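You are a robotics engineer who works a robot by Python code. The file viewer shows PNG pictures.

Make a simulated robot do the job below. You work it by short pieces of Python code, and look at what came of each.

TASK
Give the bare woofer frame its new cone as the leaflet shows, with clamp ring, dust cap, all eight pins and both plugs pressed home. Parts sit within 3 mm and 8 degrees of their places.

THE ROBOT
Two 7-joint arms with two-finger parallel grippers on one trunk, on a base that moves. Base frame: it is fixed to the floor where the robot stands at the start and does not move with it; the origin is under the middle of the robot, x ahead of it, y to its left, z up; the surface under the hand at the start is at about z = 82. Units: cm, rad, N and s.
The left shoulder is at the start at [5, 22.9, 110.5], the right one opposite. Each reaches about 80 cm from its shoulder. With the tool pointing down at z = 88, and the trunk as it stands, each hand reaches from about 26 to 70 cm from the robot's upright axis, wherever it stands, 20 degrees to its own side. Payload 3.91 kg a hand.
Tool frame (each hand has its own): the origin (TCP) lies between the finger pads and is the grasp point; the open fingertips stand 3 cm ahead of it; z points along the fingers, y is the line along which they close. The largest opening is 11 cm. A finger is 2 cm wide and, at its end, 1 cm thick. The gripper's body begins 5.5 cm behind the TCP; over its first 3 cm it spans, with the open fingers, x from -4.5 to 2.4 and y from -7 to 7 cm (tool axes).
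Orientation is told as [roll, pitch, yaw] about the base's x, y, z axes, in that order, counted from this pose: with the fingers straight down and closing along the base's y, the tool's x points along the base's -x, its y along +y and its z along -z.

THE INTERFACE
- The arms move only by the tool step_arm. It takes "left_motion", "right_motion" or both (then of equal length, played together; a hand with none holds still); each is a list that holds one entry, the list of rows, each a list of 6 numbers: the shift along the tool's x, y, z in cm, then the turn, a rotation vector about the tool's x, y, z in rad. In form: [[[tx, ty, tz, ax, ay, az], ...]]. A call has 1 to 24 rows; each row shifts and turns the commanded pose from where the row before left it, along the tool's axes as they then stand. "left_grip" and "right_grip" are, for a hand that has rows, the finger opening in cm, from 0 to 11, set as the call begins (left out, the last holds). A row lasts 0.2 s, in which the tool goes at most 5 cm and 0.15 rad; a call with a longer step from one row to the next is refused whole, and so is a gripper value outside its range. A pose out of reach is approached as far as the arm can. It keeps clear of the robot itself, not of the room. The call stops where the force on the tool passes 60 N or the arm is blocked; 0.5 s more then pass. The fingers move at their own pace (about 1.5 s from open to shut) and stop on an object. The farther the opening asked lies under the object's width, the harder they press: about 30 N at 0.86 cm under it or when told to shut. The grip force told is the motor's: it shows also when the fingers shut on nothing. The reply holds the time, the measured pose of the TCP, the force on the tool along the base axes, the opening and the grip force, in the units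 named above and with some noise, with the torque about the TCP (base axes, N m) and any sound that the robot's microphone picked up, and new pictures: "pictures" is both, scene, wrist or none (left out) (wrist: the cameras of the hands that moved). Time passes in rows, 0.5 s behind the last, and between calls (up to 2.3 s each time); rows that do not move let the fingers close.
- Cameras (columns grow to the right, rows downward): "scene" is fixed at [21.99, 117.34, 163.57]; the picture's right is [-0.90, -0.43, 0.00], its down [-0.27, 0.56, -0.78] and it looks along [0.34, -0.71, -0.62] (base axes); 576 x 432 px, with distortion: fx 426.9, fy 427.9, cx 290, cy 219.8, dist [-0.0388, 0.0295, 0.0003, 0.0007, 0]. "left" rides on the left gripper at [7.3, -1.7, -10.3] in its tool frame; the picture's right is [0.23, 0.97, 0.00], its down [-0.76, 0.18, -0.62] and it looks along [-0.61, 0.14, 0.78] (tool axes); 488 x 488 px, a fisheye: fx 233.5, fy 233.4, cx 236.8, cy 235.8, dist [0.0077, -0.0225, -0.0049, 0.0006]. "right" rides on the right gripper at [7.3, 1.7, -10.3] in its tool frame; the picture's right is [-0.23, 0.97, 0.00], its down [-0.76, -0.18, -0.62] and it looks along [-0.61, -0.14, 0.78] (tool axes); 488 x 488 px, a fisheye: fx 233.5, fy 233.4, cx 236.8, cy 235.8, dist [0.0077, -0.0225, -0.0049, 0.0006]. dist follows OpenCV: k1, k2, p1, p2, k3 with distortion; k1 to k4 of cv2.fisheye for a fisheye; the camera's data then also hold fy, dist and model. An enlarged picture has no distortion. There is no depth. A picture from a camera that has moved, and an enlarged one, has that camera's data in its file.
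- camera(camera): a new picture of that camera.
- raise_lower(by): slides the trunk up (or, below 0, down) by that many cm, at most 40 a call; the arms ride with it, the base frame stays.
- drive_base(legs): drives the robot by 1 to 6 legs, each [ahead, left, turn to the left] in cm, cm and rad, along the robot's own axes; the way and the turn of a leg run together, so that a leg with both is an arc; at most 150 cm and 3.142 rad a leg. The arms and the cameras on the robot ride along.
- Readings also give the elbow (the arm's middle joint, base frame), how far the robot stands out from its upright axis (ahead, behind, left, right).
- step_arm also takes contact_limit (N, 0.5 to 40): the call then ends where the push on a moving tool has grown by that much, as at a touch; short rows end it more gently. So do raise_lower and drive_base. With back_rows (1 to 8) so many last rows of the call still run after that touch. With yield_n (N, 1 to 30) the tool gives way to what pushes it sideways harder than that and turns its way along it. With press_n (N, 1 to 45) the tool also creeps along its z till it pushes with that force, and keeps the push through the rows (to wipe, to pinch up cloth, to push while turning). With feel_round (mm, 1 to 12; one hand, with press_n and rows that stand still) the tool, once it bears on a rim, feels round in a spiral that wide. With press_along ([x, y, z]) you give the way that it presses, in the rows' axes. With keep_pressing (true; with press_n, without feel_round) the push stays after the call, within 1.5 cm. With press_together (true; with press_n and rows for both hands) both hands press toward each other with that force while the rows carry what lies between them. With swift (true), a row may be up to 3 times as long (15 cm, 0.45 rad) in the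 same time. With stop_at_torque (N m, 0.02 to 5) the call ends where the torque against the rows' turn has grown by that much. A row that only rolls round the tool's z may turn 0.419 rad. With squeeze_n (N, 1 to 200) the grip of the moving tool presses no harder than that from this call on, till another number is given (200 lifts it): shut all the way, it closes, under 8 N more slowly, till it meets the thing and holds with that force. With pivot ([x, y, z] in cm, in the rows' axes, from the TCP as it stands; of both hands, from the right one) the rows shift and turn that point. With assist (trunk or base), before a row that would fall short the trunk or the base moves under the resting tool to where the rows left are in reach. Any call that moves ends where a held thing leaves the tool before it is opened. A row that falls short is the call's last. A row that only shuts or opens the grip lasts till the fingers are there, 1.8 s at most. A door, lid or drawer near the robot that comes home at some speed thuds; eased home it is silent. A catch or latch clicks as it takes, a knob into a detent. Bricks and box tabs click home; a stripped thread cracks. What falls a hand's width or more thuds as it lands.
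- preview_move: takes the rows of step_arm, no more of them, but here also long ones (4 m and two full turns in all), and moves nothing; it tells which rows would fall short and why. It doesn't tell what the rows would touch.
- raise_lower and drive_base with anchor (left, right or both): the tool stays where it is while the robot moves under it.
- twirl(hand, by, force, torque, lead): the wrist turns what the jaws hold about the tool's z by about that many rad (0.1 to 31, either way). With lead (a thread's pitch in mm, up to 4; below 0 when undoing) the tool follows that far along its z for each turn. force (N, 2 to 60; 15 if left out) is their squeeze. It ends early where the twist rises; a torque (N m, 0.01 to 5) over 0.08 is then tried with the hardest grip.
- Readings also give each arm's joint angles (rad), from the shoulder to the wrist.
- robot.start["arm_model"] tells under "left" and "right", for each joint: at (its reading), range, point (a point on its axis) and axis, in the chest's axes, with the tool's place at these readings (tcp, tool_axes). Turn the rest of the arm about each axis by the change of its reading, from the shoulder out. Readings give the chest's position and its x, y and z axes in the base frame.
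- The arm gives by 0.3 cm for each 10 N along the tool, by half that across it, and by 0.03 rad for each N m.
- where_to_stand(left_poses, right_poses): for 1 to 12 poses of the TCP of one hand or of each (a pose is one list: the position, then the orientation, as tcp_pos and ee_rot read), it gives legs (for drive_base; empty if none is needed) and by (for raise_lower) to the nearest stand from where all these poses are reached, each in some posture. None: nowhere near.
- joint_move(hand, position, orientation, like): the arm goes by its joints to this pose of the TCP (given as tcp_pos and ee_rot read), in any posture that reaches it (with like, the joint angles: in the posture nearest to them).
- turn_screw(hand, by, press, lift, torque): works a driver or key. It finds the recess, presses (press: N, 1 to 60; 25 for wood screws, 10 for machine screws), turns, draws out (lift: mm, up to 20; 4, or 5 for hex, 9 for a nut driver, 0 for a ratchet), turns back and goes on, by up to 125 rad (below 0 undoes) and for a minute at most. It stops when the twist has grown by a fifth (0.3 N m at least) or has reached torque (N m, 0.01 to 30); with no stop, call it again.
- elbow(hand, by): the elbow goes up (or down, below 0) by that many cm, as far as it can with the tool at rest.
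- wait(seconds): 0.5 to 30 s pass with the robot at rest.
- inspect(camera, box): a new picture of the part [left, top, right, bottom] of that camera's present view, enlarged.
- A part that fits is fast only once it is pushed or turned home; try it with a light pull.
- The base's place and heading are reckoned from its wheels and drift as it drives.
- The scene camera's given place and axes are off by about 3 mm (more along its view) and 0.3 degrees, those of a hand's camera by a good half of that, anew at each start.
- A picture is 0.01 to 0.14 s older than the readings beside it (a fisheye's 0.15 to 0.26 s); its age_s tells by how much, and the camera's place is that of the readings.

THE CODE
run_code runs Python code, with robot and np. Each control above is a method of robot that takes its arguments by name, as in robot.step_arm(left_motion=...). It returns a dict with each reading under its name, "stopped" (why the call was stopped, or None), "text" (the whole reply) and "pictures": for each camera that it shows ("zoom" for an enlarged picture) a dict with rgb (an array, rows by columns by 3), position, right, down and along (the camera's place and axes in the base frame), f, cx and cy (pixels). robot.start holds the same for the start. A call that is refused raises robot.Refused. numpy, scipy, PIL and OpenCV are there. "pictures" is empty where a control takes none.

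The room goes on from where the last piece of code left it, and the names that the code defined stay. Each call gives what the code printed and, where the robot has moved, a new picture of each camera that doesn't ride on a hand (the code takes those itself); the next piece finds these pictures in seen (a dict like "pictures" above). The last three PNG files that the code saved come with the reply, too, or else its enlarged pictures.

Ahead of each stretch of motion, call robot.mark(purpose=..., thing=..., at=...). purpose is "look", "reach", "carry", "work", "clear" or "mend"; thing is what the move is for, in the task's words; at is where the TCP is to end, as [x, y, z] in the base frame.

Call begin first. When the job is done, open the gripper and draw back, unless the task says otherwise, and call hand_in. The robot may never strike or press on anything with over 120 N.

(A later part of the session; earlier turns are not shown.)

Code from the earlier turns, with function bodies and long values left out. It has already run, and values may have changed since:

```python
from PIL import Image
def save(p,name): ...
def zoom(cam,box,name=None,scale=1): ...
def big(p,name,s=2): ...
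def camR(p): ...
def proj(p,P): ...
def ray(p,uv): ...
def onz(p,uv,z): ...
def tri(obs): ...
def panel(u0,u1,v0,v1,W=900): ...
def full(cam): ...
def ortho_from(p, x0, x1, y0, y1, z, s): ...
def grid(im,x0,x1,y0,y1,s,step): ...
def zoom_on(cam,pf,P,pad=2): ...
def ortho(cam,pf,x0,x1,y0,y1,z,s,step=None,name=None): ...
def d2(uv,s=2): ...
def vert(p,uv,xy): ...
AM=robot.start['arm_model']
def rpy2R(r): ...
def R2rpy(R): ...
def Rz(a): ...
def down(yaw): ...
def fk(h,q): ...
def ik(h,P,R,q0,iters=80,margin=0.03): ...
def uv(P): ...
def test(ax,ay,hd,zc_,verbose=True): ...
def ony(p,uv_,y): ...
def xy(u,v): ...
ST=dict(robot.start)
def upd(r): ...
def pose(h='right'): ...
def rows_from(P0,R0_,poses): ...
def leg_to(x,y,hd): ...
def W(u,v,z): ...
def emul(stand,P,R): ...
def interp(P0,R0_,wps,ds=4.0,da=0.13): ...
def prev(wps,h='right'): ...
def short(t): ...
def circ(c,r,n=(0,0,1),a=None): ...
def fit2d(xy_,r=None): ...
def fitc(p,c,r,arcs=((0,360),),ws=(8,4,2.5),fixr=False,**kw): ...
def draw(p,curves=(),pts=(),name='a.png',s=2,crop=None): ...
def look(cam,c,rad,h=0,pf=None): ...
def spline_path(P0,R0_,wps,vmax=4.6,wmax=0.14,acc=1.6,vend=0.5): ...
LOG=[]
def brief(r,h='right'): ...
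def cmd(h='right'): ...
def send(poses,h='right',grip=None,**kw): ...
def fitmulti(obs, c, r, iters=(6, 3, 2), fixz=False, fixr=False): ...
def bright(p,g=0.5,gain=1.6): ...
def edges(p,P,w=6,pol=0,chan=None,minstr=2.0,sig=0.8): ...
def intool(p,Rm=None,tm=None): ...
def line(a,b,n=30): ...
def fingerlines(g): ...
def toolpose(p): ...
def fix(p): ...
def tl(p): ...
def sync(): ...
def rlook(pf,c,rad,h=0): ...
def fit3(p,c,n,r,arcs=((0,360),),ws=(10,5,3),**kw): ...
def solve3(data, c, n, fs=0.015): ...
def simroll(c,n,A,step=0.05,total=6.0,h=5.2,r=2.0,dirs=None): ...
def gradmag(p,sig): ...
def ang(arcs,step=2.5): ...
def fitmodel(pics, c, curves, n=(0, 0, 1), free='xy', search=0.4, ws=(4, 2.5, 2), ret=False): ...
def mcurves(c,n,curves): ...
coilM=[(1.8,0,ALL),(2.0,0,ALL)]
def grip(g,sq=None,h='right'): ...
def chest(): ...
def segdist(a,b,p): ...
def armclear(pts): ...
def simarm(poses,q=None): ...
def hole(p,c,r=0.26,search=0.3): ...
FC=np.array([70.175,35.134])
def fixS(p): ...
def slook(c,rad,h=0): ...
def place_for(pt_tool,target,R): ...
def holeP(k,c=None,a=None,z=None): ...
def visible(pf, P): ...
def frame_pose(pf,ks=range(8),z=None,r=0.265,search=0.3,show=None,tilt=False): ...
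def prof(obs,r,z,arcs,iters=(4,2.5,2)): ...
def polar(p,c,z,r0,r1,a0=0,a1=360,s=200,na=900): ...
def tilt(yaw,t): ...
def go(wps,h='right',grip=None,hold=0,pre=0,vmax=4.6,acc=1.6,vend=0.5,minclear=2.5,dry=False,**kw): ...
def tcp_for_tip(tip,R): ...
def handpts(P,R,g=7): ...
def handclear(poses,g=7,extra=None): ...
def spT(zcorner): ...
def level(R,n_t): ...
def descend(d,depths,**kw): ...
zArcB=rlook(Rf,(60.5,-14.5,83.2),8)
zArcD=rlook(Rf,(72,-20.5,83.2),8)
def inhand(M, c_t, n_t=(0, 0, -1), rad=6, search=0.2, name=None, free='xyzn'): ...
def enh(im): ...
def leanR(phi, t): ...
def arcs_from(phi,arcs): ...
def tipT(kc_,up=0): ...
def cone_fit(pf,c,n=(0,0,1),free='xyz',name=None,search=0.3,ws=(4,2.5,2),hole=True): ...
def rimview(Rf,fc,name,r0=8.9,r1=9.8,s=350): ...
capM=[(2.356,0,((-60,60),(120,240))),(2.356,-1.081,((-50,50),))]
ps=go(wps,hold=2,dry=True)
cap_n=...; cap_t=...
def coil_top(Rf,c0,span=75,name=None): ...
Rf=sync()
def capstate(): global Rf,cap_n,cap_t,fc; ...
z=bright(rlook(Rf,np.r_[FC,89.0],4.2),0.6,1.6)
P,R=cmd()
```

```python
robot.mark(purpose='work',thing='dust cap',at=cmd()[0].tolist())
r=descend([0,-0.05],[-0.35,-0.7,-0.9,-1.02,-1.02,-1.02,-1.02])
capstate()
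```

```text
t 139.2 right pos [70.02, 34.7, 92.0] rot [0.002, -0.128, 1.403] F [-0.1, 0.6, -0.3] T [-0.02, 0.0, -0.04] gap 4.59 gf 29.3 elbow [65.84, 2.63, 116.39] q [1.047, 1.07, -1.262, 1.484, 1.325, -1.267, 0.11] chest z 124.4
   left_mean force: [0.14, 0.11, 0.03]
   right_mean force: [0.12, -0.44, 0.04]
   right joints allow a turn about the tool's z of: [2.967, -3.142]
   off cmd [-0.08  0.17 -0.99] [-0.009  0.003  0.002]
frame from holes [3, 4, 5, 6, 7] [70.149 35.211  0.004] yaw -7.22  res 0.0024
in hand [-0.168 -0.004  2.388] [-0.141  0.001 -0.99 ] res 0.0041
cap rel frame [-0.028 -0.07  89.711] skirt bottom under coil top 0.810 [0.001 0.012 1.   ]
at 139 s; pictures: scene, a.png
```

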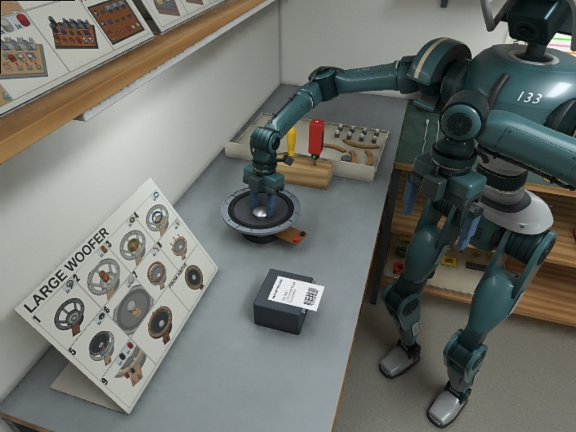

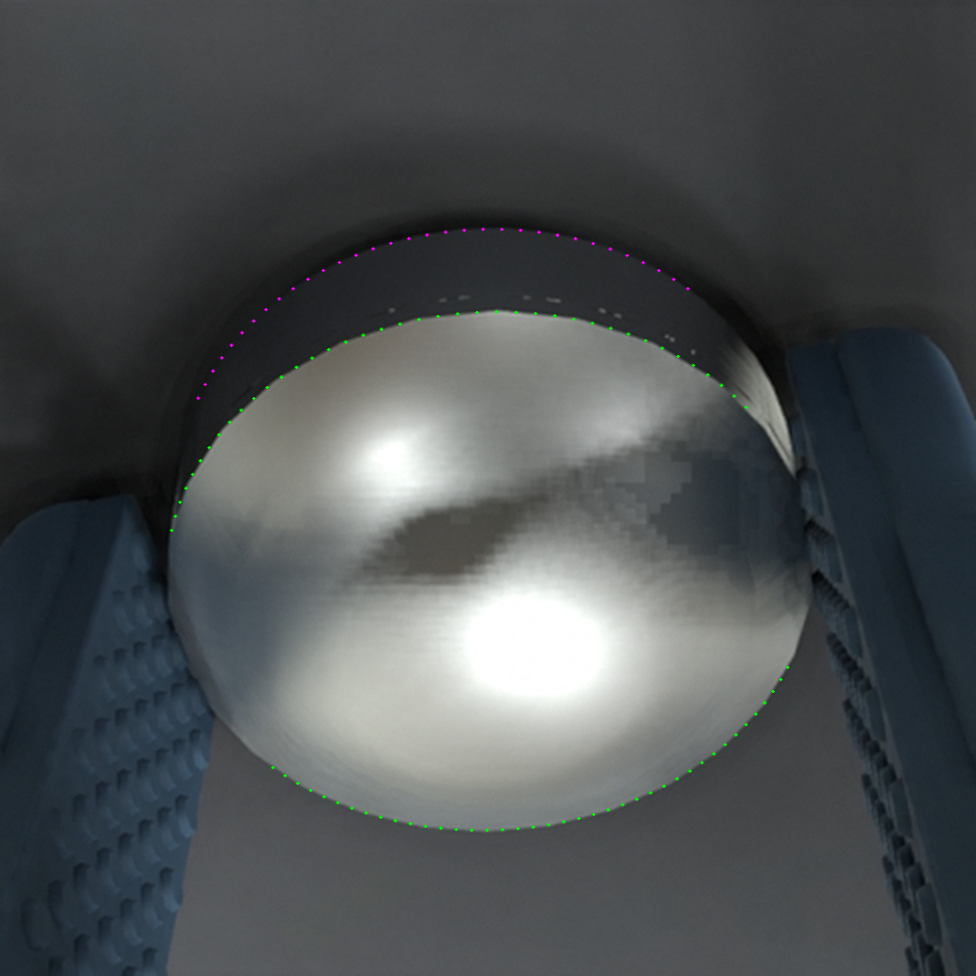

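```python
r=descend([0,0],[-0.08,-0.16,-0.22,-0.22,-0.22,-0.22],contact_limit=3.5)
capstate()
z=slook(np.r_[FC,89.3],4.2); Image.fromarray(bright(z)['rgb']).resize((1000,int(1000*z['rgb'].shape[0]/z['rgb'].shape[1])),Image.LANCZOS).save('b.png')
```

```text
t 140.6 right pos [70.05, 34.42, 92.27] rot [-0.001, -0.129, 1.403] F [0.6, 0.4, -1.0] T [0.02, -0.02, 0.03] gap 4.59 gf 29.2 elbow [65.84, 2.63, 116.39] q [1.047, 1.072, -1.26, 1.489, 1.326, -1.271, 0.112] chest z 124.4
   left_mean force: [0.11, -0.15, -0.19]
   right_mean force: [0.09, 0.16, 0.01]
   right joints allow a turn about the tool's z of: [2.967, -3.142]
   off cmd [ 0.01 -0.25 -0.01] [-0.    -0.001 -0.002]
frame from holes [0, 3, 4, 5, 6, 7] [70.12  35.039 -0.055] yaw -7.33  res 0.0037
in hand [-0.167 -0.004  2.388] [-0.138  0.001 -0.991] res 0.0043
cap rel frame [-0.027 -0.098 89.894] skirt bottom under coil top 0.627 [0.001 0.009 1.   ]
at 141 s; pictures: scene, a.png, b.png
```

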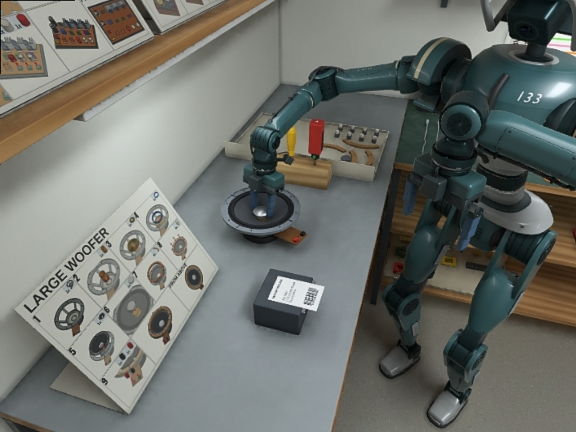

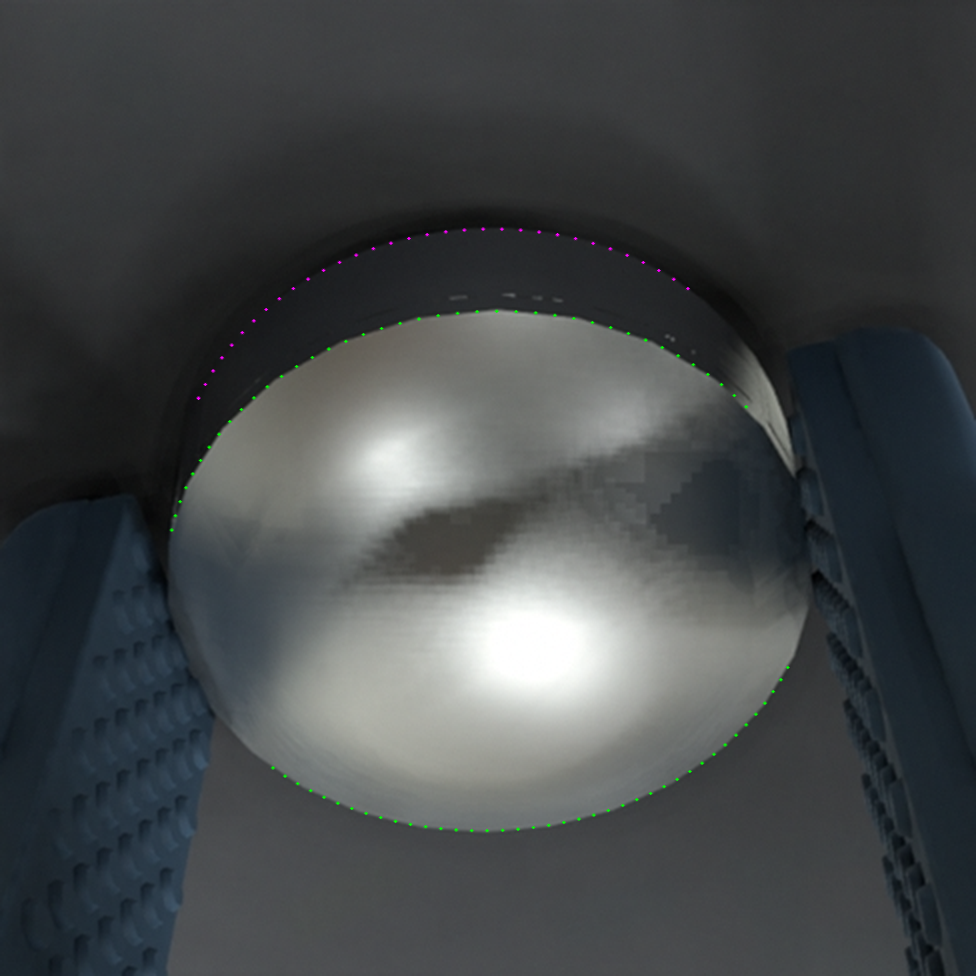

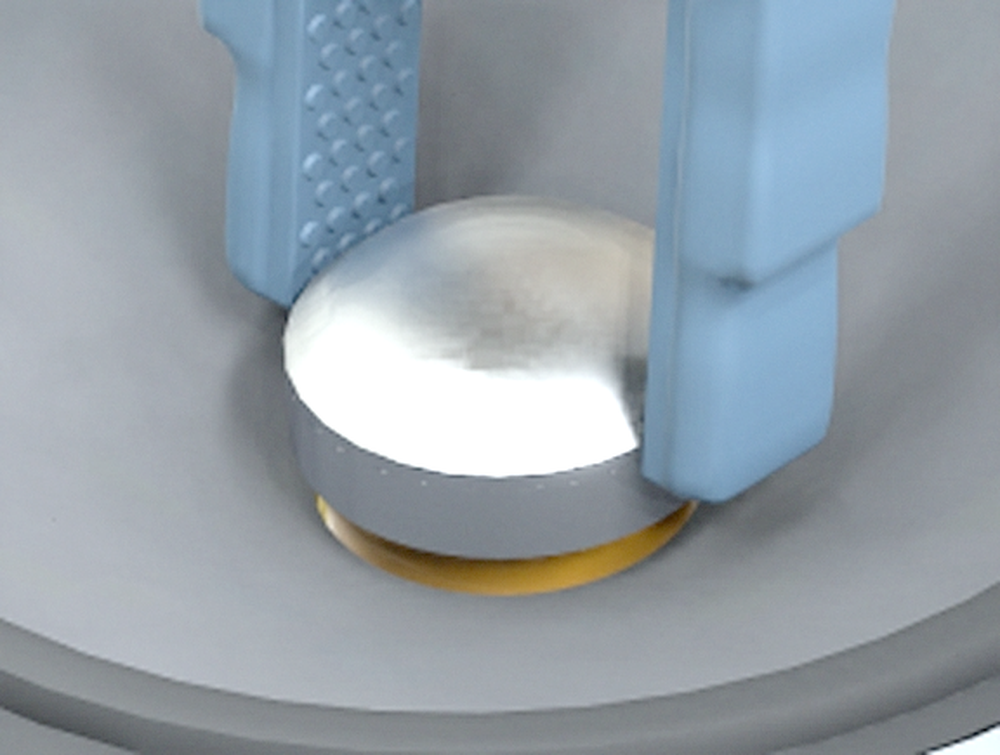

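```python
print(coilM)
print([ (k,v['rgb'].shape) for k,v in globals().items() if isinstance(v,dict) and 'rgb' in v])
z=robot.inspect(camera='scene',box=[40,255,140,335])['pictures']['zoom']; Image.fromarray(z['rgb']).resize((1100,int(1100*z['rgb'].shape[0]/z['rgb'].shape[1])),Image.LANCZOS).save('a.png')
z=robot.inspect(camera='scene',box=[110,195,210,300])['pictures']['zoom']; Image.fromarray(z['rgb']).resize((1000,int(1000*z['rgb'].shape[0]/z['rgb'].shape[1])),Image.LANCZOS).save('b.png')
import os; print(len(os.listdir('.')), sorted(os.listdir('.'))[:40])
```

```text
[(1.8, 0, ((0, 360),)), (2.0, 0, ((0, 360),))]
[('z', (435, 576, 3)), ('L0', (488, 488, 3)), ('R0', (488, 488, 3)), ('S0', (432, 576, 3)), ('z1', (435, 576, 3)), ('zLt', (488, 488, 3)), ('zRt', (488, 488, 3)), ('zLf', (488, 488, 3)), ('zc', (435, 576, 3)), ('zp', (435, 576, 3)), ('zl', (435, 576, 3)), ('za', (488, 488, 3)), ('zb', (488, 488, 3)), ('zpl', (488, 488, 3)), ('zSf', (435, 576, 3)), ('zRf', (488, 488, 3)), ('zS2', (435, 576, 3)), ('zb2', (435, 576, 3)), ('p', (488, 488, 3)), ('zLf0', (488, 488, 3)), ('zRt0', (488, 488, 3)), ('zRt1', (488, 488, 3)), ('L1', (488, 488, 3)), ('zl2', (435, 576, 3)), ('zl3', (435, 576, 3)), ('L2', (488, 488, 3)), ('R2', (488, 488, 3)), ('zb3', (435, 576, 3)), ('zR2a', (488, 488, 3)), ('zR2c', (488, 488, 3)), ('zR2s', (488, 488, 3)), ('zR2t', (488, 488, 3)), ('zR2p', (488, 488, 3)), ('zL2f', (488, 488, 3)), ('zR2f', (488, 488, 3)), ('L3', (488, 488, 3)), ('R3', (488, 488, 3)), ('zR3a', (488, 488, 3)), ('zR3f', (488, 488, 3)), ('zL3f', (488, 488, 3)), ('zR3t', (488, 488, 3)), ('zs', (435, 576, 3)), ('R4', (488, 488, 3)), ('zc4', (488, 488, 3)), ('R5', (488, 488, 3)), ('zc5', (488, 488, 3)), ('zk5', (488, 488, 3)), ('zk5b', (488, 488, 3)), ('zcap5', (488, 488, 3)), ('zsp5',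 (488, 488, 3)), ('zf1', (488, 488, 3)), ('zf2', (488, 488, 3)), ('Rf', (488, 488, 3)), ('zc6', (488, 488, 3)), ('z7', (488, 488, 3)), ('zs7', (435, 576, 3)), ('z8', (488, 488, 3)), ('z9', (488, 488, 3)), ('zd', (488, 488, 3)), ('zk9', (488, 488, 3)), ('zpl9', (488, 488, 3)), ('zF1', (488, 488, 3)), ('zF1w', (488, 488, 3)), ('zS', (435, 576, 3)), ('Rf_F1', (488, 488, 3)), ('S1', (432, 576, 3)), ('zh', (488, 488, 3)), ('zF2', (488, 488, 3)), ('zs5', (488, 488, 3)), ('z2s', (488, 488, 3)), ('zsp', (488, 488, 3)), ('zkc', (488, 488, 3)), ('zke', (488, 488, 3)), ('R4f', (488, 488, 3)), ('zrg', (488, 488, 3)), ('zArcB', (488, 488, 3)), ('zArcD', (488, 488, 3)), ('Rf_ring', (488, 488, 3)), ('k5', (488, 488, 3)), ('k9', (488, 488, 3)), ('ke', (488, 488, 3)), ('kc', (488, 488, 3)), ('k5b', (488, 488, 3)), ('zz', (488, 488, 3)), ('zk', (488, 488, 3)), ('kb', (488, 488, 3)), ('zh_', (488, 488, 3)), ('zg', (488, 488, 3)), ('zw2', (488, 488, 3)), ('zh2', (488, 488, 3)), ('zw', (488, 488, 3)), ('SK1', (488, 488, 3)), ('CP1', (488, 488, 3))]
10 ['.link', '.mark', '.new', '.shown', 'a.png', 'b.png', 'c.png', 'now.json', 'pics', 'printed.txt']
at 141 s; pictures: a.png, b.png
```

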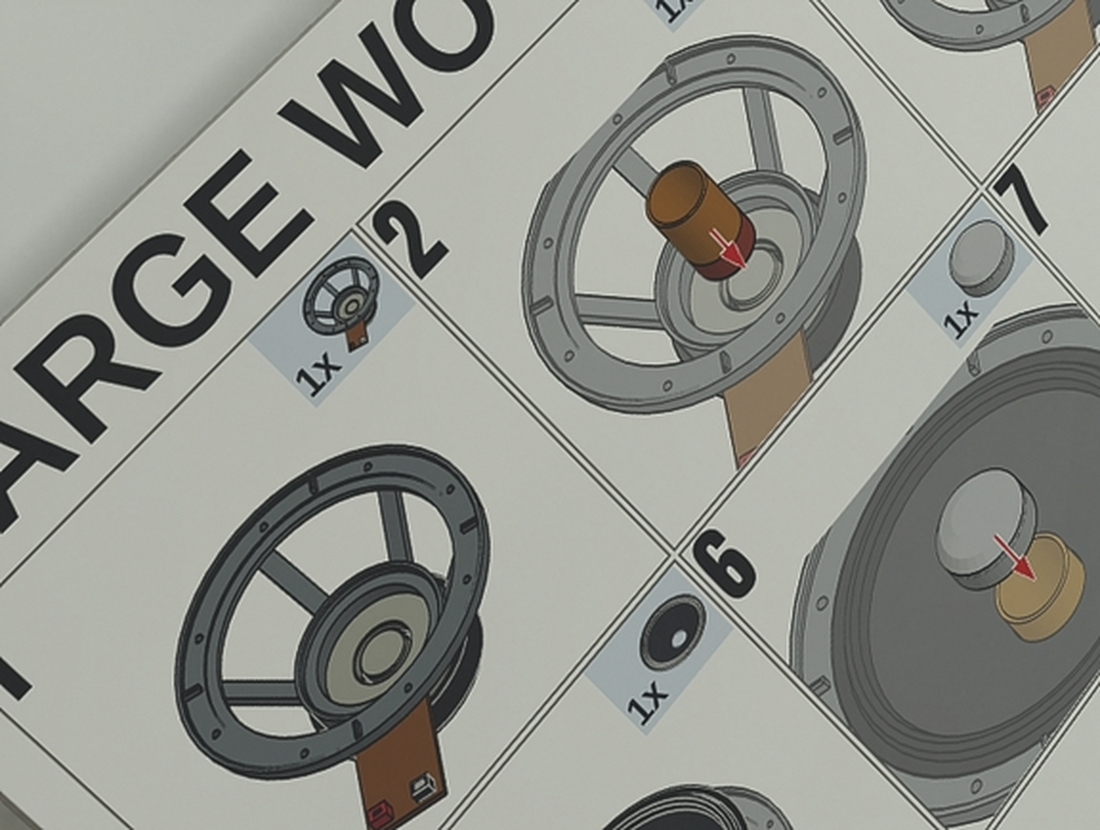

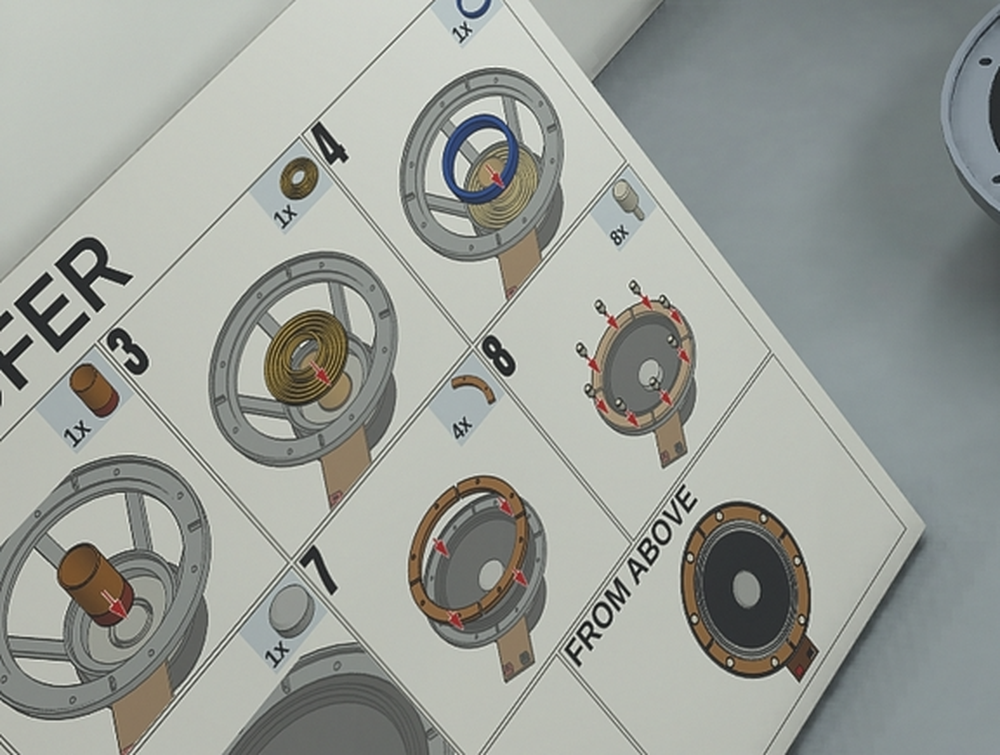

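```python
robot.mark(purpose='work',thing='dust cap',at=(cmd()[0]-[0,0,0.3]).tolist())
r=descend([0,0.04],[0.2,0.45,0.7,0.95,1.15,1.2,1.2,1.2])
capstate()
```

```text
t 142.3 right pos [70.04, 34.5, 91.96] rot [0.0, -0.137, 1.403] F [-0.7, -4.4, 16.7] T [-0.06, 0.08, 0.02] gap 4.59 gf 29.1 elbow [65.85, 2.65, 116.29] q [1.038, 1.068, -1.258, 1.48, 1.323, -1.257, 0.108] chest z 124.3
   left_mean force: [-0.33, 0.22, 0.36]
   right_mean force: [-0.7, -4.22, 16.39]
   right joints allow a turn about the tool's z of: [2.967, -3.142]
   off cmd [ 0.03 -0.01  0.98] [ 0.007 -0.002  0.   ]
frame from holes [3, 4, 5, 6, 7] [70.108 35.057 -0.034] yaw -7.29  res 0.0052
in hand [-0.171 -0.005  2.391] [-0.143  0.001 -0.99 ] res 0.0042
cap rel frame [-0.038 -0.082 89.607] skirt bottom under coil top 0.914 [0.001 0.007 1.   ]
at 142 s; pictures: scene, a.png
```

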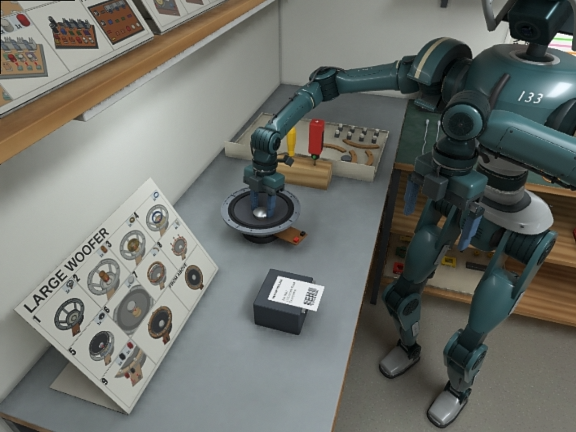

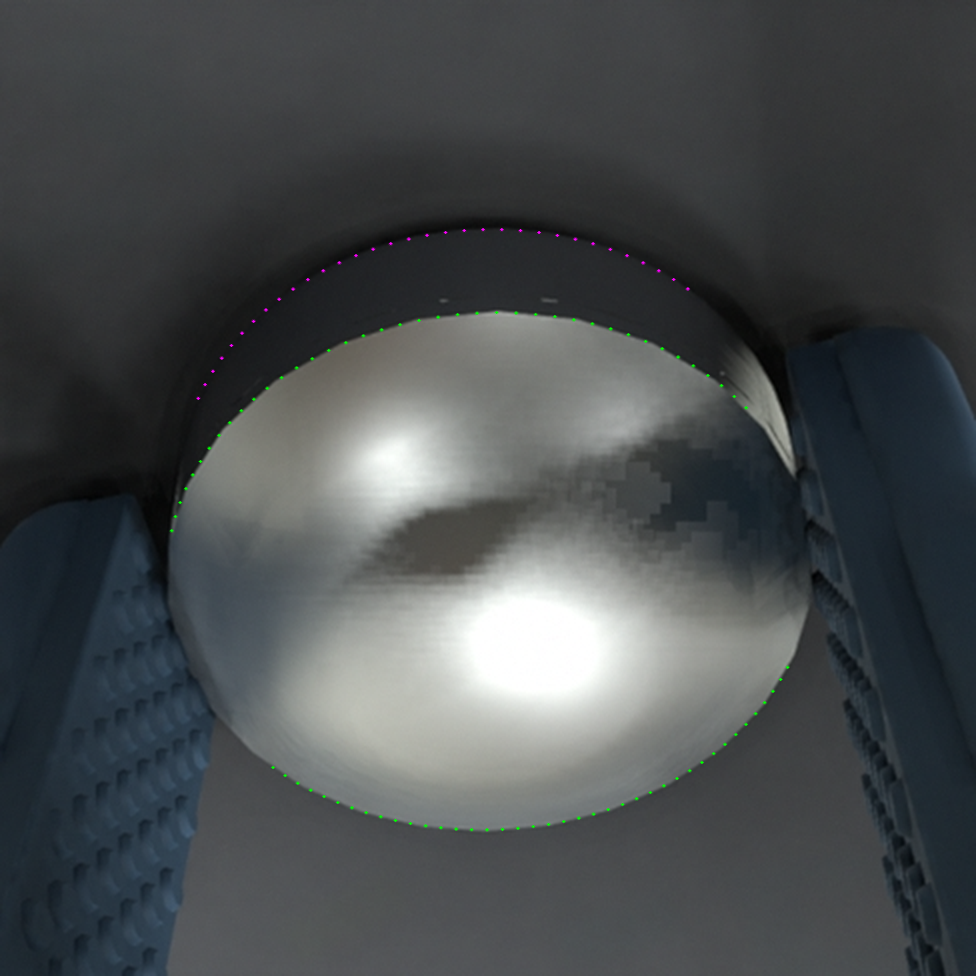

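```python
robot.mark(purpose='clear',thing='dust cap',at=cmd()[0].tolist())
r=descend([0,0],[-0.45,-0.82]); r=grip(5.05)
z=slook([62,-21,83],17); ZA=z; Image.fromarray(z['rgb']).resize((1152,int(1152*z['rgb'].shape[0]/z['rgb'].shape[1])),Image.LANCZOS).save('a.png')
for k in ('zArcB','zArcD'): Image.fromarray(globals()[k]['rgb']).resize((700,700),Image.LANCZOS).save(k+'.png')
```

```text
t 142.9 right pos [70.04, 34.52, 91.97] rot [-0.001, -0.13, 1.402] F [0.2, 0.7, 1.5] T [0.08, 0.01, 0.01] gap 4.59 gf 29.1 elbow [65.85, 2.65, 116.29] q [1.04, 1.07, -1.257, 1.485, 1.323, -1.264, 0.112] chest z 124.4
   right joints allow a turn about the tool's z of: [2.967, -3.142]
   off cmd [ 0.06  0.03 -0.77] [-0.007  0.    -0.   ]
t 143.5 right pos [70.09, 34.47, 91.88] rot [0.001, -0.13, 1.402] F [-1.3, 0.4, 0.2] T [-0.04, 0.0, -0.02] gap 5.02 gf 0.1 elbow [65.85, 2.65, 116.29] q [1.038, 1.07, -1.258, 1.485, 1.323, -1.262, 0.11] chest z 124.4
   left_mean force: [-0.18, -0.12, -0.11]
   right_mean force: [-0.38, 0.08, 1.66]
   right joints allow a turn about the tool's z of: [2.967, -3.142]
   off cmd [ 0.11 -0.02 -0.86] [-0.006  0.002 -0.   ]
(im, x0, x1, y0, y1, s, step)
at 144 s; pictures: scene, a.png, zArcB.png, zArcD.png
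```

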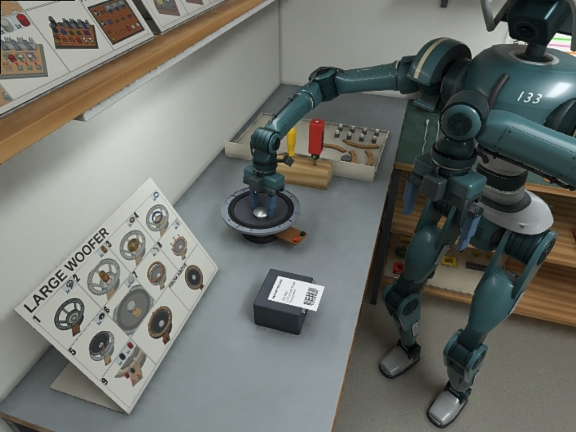

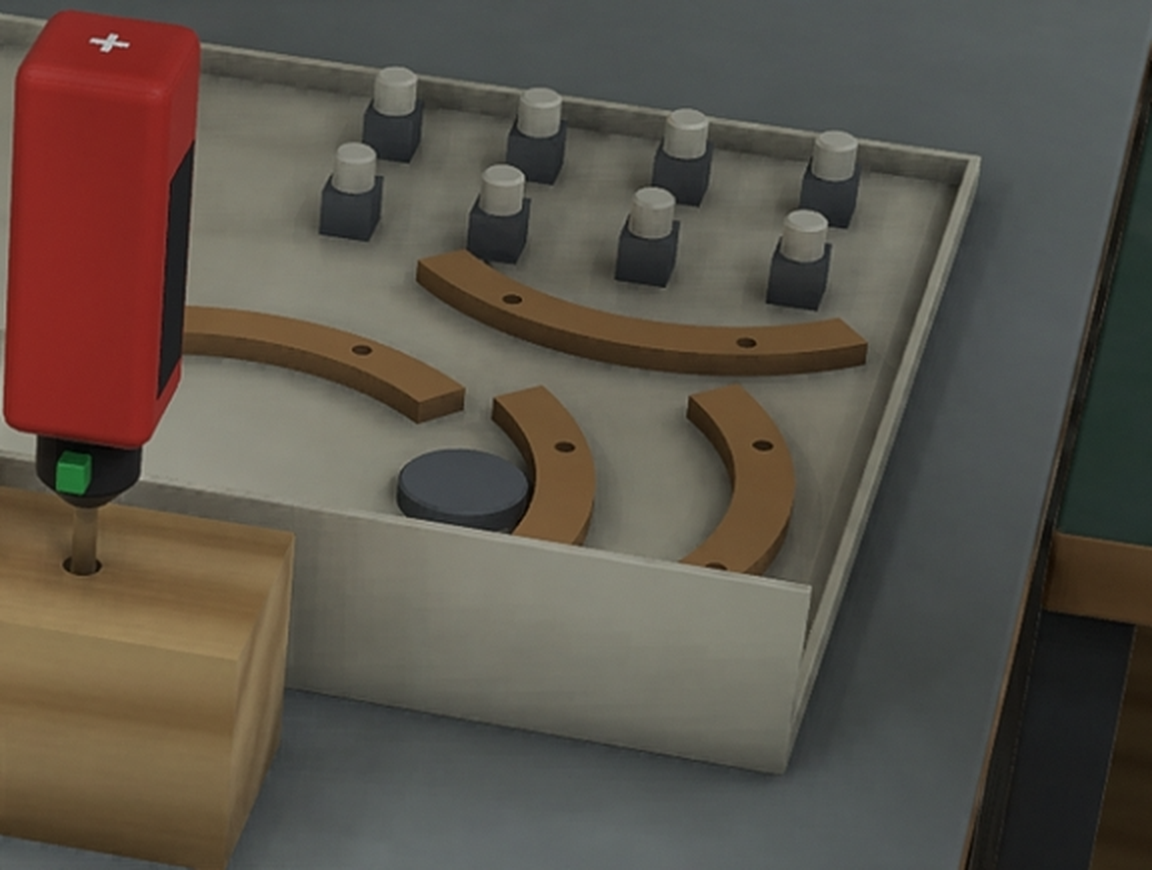

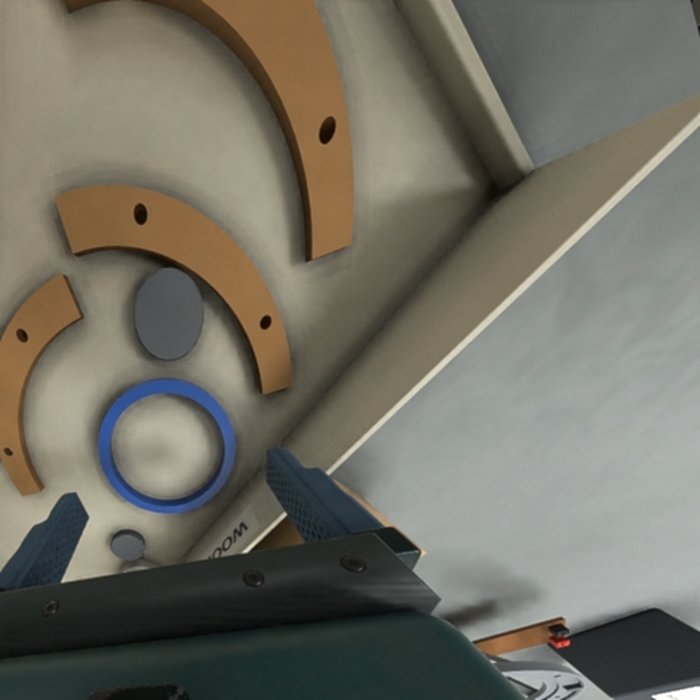

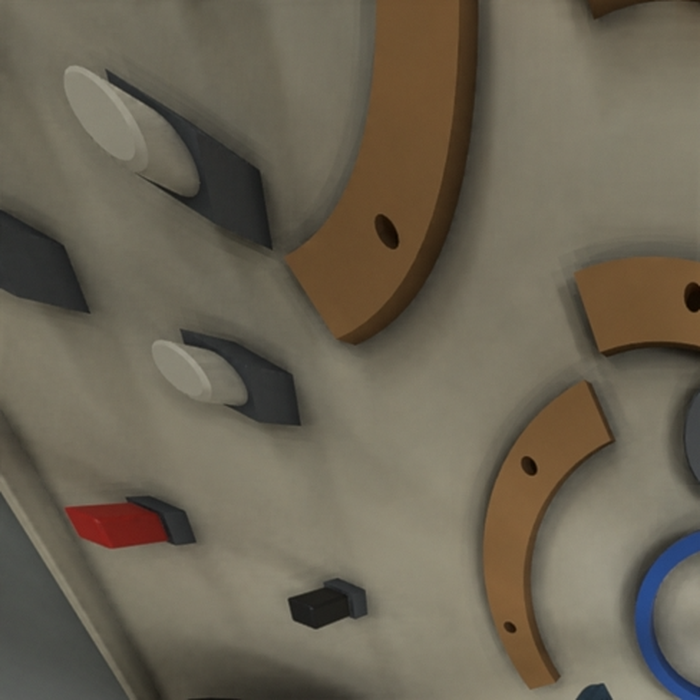

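```python
x0,x1,y0,y1=48,86,-42,-4; s=26
ims=[]
for p_ in (ZA,zArcB,zArcD):
    im=ortho_from(p_,x0,x1,y0,y1,83.4,s); ims.append(np.array(grid(im,x0,x1,y0,y1,s,2)))
for im,n in zip(ims,'abc'): Image.fromarray(im).save(n+'.png')
print(zArcB['position'],zArcD['position'])
```

```text
[ 63.612 -14.346 101.33 ] [ 63.612 -14.346 101.33 ]
at 144 s; pictures: a.png, b.png, c.png
```

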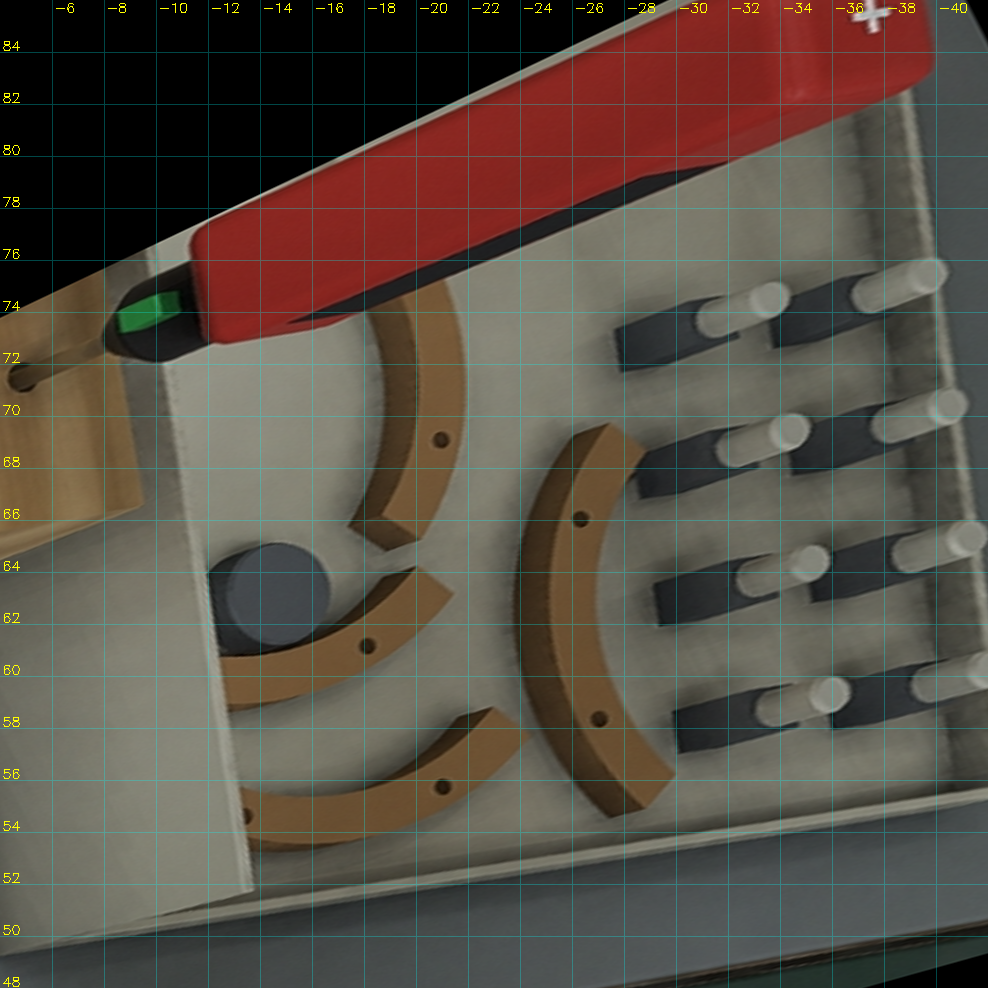

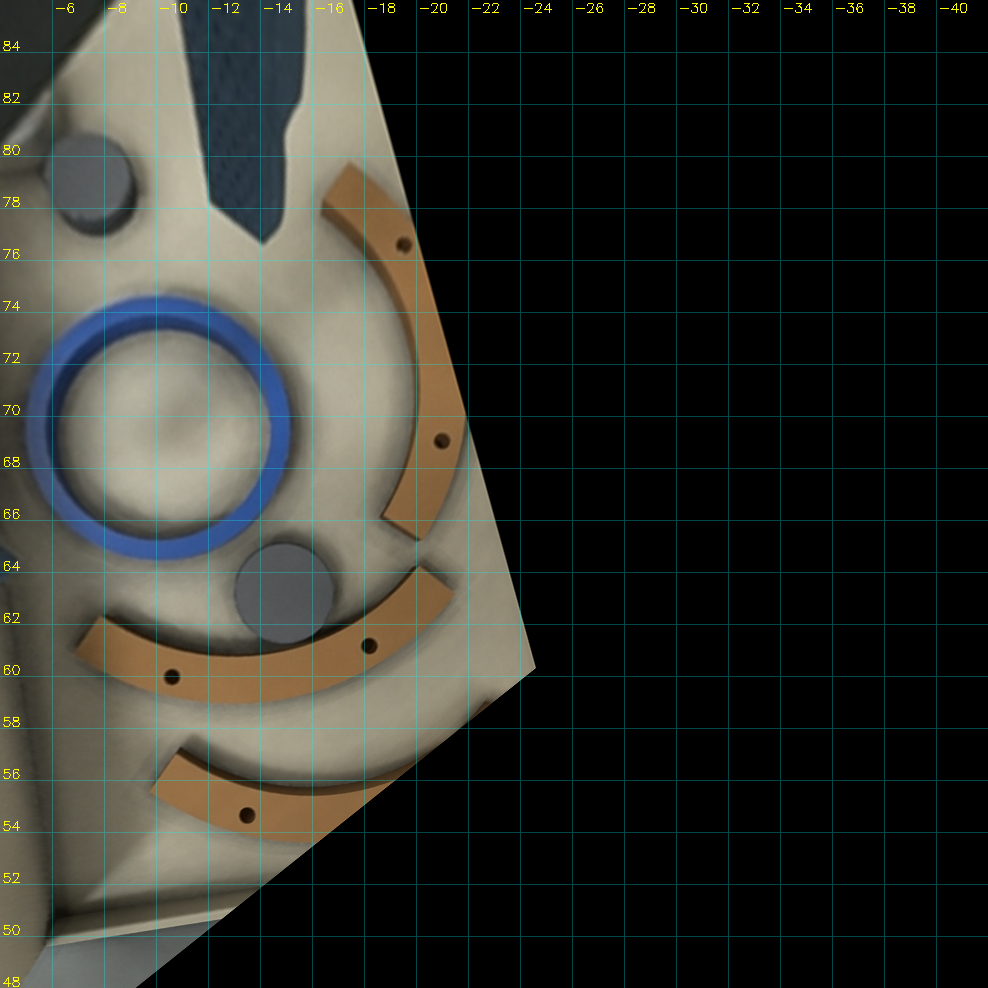

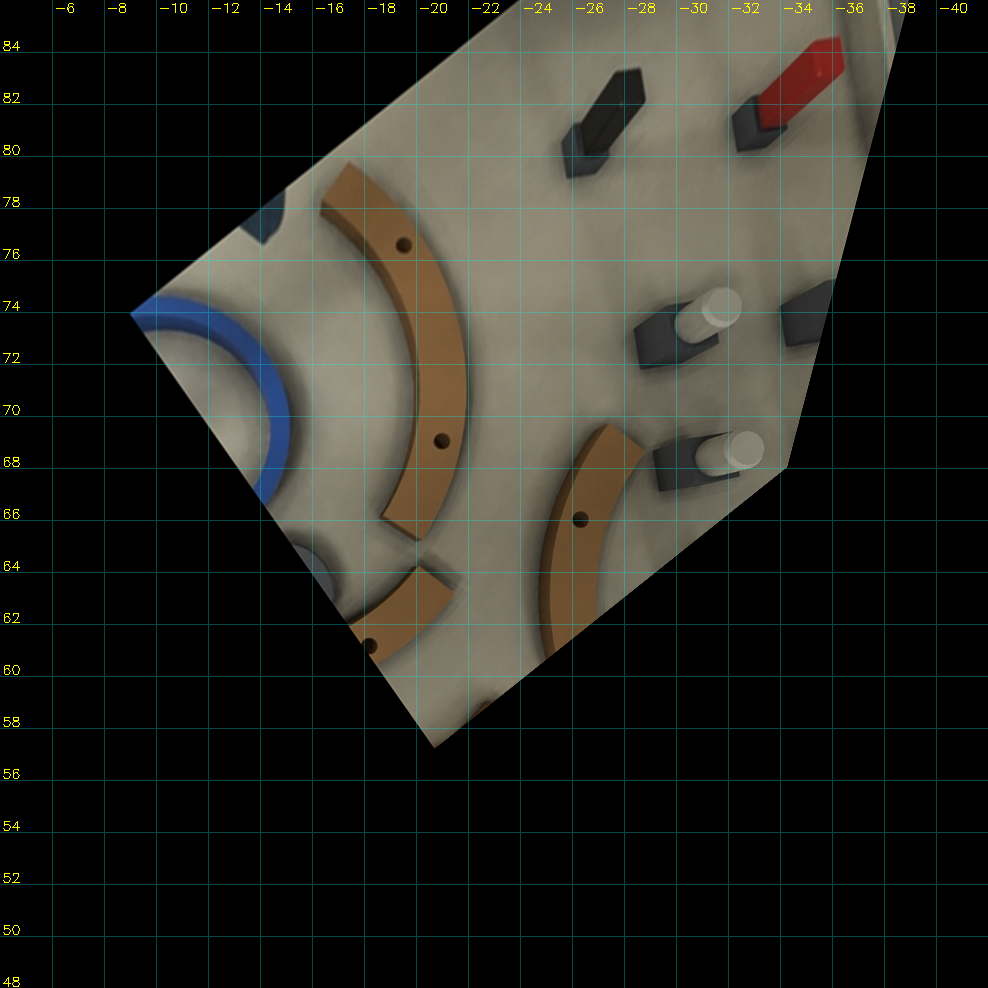

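```python
RH=10.094; RM=9.87; AZT=83.4
ARCH={'A':((54.65,-13.5),(55.75,-21.05)),'B':((59.97,-10.6),(61.17,-18.17)),'C':((66.03,-26.33),(58.35,-27.05)),'D':((69.05,-20.97),(76.58,-19.5))}
def arc_from_holes(h0,h1):
    # h0 -> h1 counter-clockwise about the centre
    h0,h1=np.array(h0),np.array(h1); t=(h1-h0)/np.linalg.norm(h1-h0); o=np.array([t[1],-t[0]])
    return (h0+h1)/2-o*RH*np.cos(np.pi/8),np.arctan2(o[1],o[0])
ARC={k:arc_from_holes(*v) for k,v in ARCH.items()}
for k,(c_,a_) in ARC.items(): print(k,c_.round(2),np.degrees(a_).round(1))
def e2(a): return np.array([np.cos(a),np.sin(a)])
def arc_grasp(c,a,ztop,delta,sgn,depth=0.42):
    az=a+delta; return np.r_[c+RM*e2(az),ztop-depth+2.95],down(az-sgn*np.pi/2)
def arc_extra(delta,sgn):
    P,R=arc_grasp(np.zeros(2),0,0,delta,sgn); pts=np.array([np.r_[r_*e2(a_),-0.8] for r_ in (8.95,10.8) for a_ in np.radians(np.linspace(-44,44,9))]); return (pts-P)@R
def yaw_of(R): return np.arctan2(-R[1,0],-R[0,0])
def near(y,ref): return ref+(y-ref+np.pi)%(2*np.pi)-np.pi
def transit(P0,y0,P1,y1,to_frame,zc=106.5,uc=84,up0=3.5,up1=2.5):
    mids=[W(uc-6,-22,zc-6),W(uc,-7,zc),W(uc-4,11,zc-3)]
    if not to_frame: mids=mids[::-1]
    pts=[P0+[0,0,up0]]+mids+[P1+[0,0,up1],P1]
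    L=np.r_[0,np.cumsum([np.linalg.norm(pts[i+1]-pts[i]) for i in range(len(pts)-2)])]; ys=np.r_[y0+(y1-y0)*L/L[-1],y1]
    return [(p,down(y)) for p,y in zip(pts,ys)]
def simseq(plan,q=None,P=None,y=None,verbose=True,**kw):
    q=np.array(ST['right_joint angles']) if q is None else q
    if P is None: P,R=cmd(); y=yaw_of(R)
    else: R=down(y)
    for nm,delta,sgn,yt,phi,yf in plan:
        Pg,Rg=arc_grasp(*ARC[nm],AZT,np.radians(delta),sgn); yt=near(yaw_of(Rg),np.radians(yt))
        Pp,Rp=arc_grasp(FC,np.radians(phi),91.8,np.radians(delta),sgn); yf=near(yaw_of(Rp),np.radians(yf))
        for (A,ya,B,yb,tf,ex) in ((P,y,Pg,yt,False,None),(Pg,yt,Pp,yf,True,arc_extra(np.radians(delta),sgn))):
            ps=spline_path(A,R,transit(A,ya,B,yb,tf,**kw)); Q=[]; mn=99; em=0
            for p_ in ps:
                q,m,el,e=simarm([p_],q); Q.append(q); mn=min(mn,m); em=max(em,np.max(e))
            Q=np.array(Q); R=ps[-1][1]
            if verbose: print(nm,'->frame' if tf else 'reach  ',len(ps),'rows arm %.1f hand %.1f err %.2f'%(mn,handclear(ps,3,ex),em),'q',q.round(2),'j2max %.2f j7 %.2f..%.2f'%(Q[:,1].max(),Q[:,6].min(),Q[:,6].max()),'elz %.0f'%el[-1,2])
        P,y=Pp,yf
    return q
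print([ (j['range']) for j in robot.start['arm_model']['right']['joints']] if 'joints' in robot.start['arm_model']['right'] else robot.start['arm_model']['right'].keys())
simseq([('D',0,-1,11,37.6,127),('B',-20,1,79,307.6,197),('A',0,1,98,217.6,127),('C',0,1,5,127.6,37)]);
```

```text
A [ 64.43 -15.93] -171.7
B [ 69.78 -12.92] -171.0
C [ 63.06 -35.97] 95.4
D [ 71.03 -11.08] -79.0
dict_keys(['at', 'range', 'point', 'axis', 'slides', 'tcp', 'tool_axes'])
D reach   20 rows arm 3.4 hand 3.6 err 0.01 q [ 1.33  2.16 -2.24  1.5   1.85 -0.73  0.09] j2max 2.24 j7 0.01..0.16 elz 127
D ->frame 21 rows arm 5.5 hand 1.0 err 0.02 q [ 1.25  0.65 -1.19  0.65  1.27 -1.47 -1.15] j2max 2.25 j7 -1.15..0.10 elz 117
B reach   22 rows arm 5.5 hand 3.4 err 0.02 q [ 1.06  2.17 -2.21  2.12  1.16 -0.52 -0.18] j2max 2.32 j7 -1.15..-0.18 elz 131
B ->frame 21 rows arm 4.7 hand 2.7 err 0.01 q [ 0.84  1.24 -1.    1.57  1.35 -1.44 -2.06] j2max 2.31 j7 -2.06..-0.22 elz 118
A reach   21 rows arm 5.3 hand 4.5 err 0.01 q [ 1.04  2.32 -2.41  2.14  1.02 -0.36 -0.57] j2max 2.40 j7 -2.06..-0.57 elz 133
A ->frame 23 rows arm -1.1 hand 3.5 err 0.02 q [ 0.51  0.98 -0.56  1.84  1.09 -1.73 -0.57] j2max 2.37 j7 -1.47..-0.56 elz 109
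C reach   23 rows arm -1.1 hand 3.4 err 0.02 q [ 0.9   2.18 -2.39  1.73  2.46 -0.26 -0.32] j2max 2.30 j7 -0.57..-0.32 elz 133
C ->frame 24 rows arm 17.0 hand 1.2 err 3.65 q [-1.12  2.54  0.47  1.49  2.14 -0.75  0.91] j2max 2.54 j7 -0.32..0.91 elz 134
at 144 s; pictures: none, as the robot has not moved
```

```python
print(robot.start['arm_model']['right']['range'])
import time; t0=time.time(); simarm(ps); print(time.time()-t0,len(ps))
```

```text
[[-1.15192, 2.96706], [-0.40143, 2.56563], [-2.56563, 2.56563], [0.03491, 2.51327], [-2.86234, 2.86234], [-2.00713, 2.00713], [-3.00197, 3.00197]]
0.050780296325683594 19
at 144 s; pictures: none, as the robot has not moved
```

```python
def family(P,R,q0,n=40,step=0.08):
    c0,Rch=chest(); Pc,Rcc=Rch.T@(P-c0),Rch.T@R; q0,e,_=ik('right',Pc,Rcc,np.array(q0,float)); out=[]
    lo,hi=np.array(AM['right']['range']).T
    for sg in (-1,1):
        q=q0.copy(); prev_=None; L=[]
        for i in range(n):
            p,Rr,pts,axs=fk('right',q); J=np.vstack([np.cross(axs,p-pts).T,20*axs.T]); v=np.linalg.svd(J)[2][-1]
            if prev_ is None: v=v*np.sign(v[0])*sg
            else: v=v*np.sign(v@prev_)
            prev_=v; q,e,pts=ik('right',Pc,Rcc,q+step*v); pw=pts@Rch.T+c0
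            if e>0.1 or (q<lo+0.04).any() or (q>hi-0.04).any(): break
            L.append((q.copy(),pw[3],armclear(pw)))
        out=L[::-1] if sg<0 else out+L
    return out
for nm,(P_,R_),q0 in (('A',arc_grasp(*ARC['A'],AZT,0,1),[1.04,2.32,-2.41,2.14,1.02,-0.36,-0.57]),('pin',(np.array([58,-38.5,87.5]),down(0.15)),[0.9,2.18,-2.39,1.73,2.46,-0.26,-0.32]),('218',arc_grasp(FC,np.radians(217.6),91.8,0,1),[1.2,1.1,-1.2,1.8,1.3,-1.5,-0.5])):
    print(nm)
    for q_,el,cl in family(P_,R_,q0,n=60)[::5]: print('  ',q_.round(2),el.round(0),round(cl,1))
```

```text
A
   [-0.98  1.96 -1.15  2.14 -1.13 -0.65  2.19] [ 66.  -4. 129.] 13.3
   [-0.68  1.92 -1.37  2.14 -1.11 -0.55  2.1 ] [ 65.  -7. 131.] 14.8
   [-0.38  1.91 -1.59  2.14 -1.08 -0.45  2.  ] [ 64.  -9. 132.] 15.8
   [-0.09  1.92 -1.81  2.14 -1.02 -0.36  1.87] [ 63. -12. 133.] 16.7
   [ 0.17  1.96 -1.99  2.14 -0.89 -0.28  1.68] [ 61. -14. 134.] 17.3
   [ 0.36  2.   -2.12  2.14 -0.7  -0.22  1.43] [ 60. -16. 135.] 17.6
   [ 0.49  2.03 -2.19  2.14 -0.46 -0.18  1.15] [ 58. -17. 135.] 17.8
   [ 0.58  2.06 -2.24  2.14 -0.2  -0.16  0.87] [ 57. -19. 135.] 17.8
   [ 0.65  2.09 -2.28  2.14  0.06 -0.16  0.58] [ 56. -20. 135.] 17.8
   [ 0.72  2.12 -2.31  2.14  0.32 -0.17  0.29] [ 55. -21. 135.] 17.8
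   [ 0.8   2.16 -2.34  2.14  0.58 -0.2  -0.  ] [ 54. -22. 135.] 17.8
   [ 0.9   2.22 -2.38  2.14  0.82 -0.25 -0.3 ] [ 52. -23. 134.] 17.8
   [ 1.07  2.35 -2.41  2.14  1.04 -0.39 -0.62] [ 48. -26. 133.] 17.8
   [ 1.26  2.51 -2.41  2.14  1.12 -0.59 -0.85] [ 43. -28. 130.] 17.8
pin
   [ 1.24  2.49 -2.51  1.42  2.34 -0.59 -0.67] [ 43. -28. 131.] 30.3
218
   [ 0.35  0.73 -0.22  1.84  0.84 -1.96 -0.74] [ 59.   1. 103.] 0.6
   [ 0.44  0.91 -0.44  1.84  1.02 -1.8  -0.62] [ 62.  -0. 107.] -1.5
   [ 0.6   1.05 -0.7   1.84  1.15 -1.66 -0.54] [ 64.  -1. 112.] -0.1
   [ 0.81  1.13 -0.98  1.84  1.25 -1.53 -0.49] [ 65.  -1. 115.] 2.4
   [ 1.09  1.18 -1.34  1.84  1.34 -1.41 -0.46] [ 66.  -0. 119.] 5.3
   [ 1.33  1.19 -1.63  1.84  1.4  -1.32 -0.44] [ 67.   0. 121.] 7.6
   [ 1.57  1.17 -1.93  1.84  1.47 -1.22 -0.42] [ 67.   1. 124.] 10.0
   [ 1.8   1.12 -2.23  1.84  1.55 -1.11 -0.42] [ 67.   3. 127.] 12.3
   [ 2.    1.02 -2.51  1.84  1.65 -0.97 -0.42] [ 66.   4. 130.] 14.7
at 144 s; pictures: none, as the robot has not moved
```

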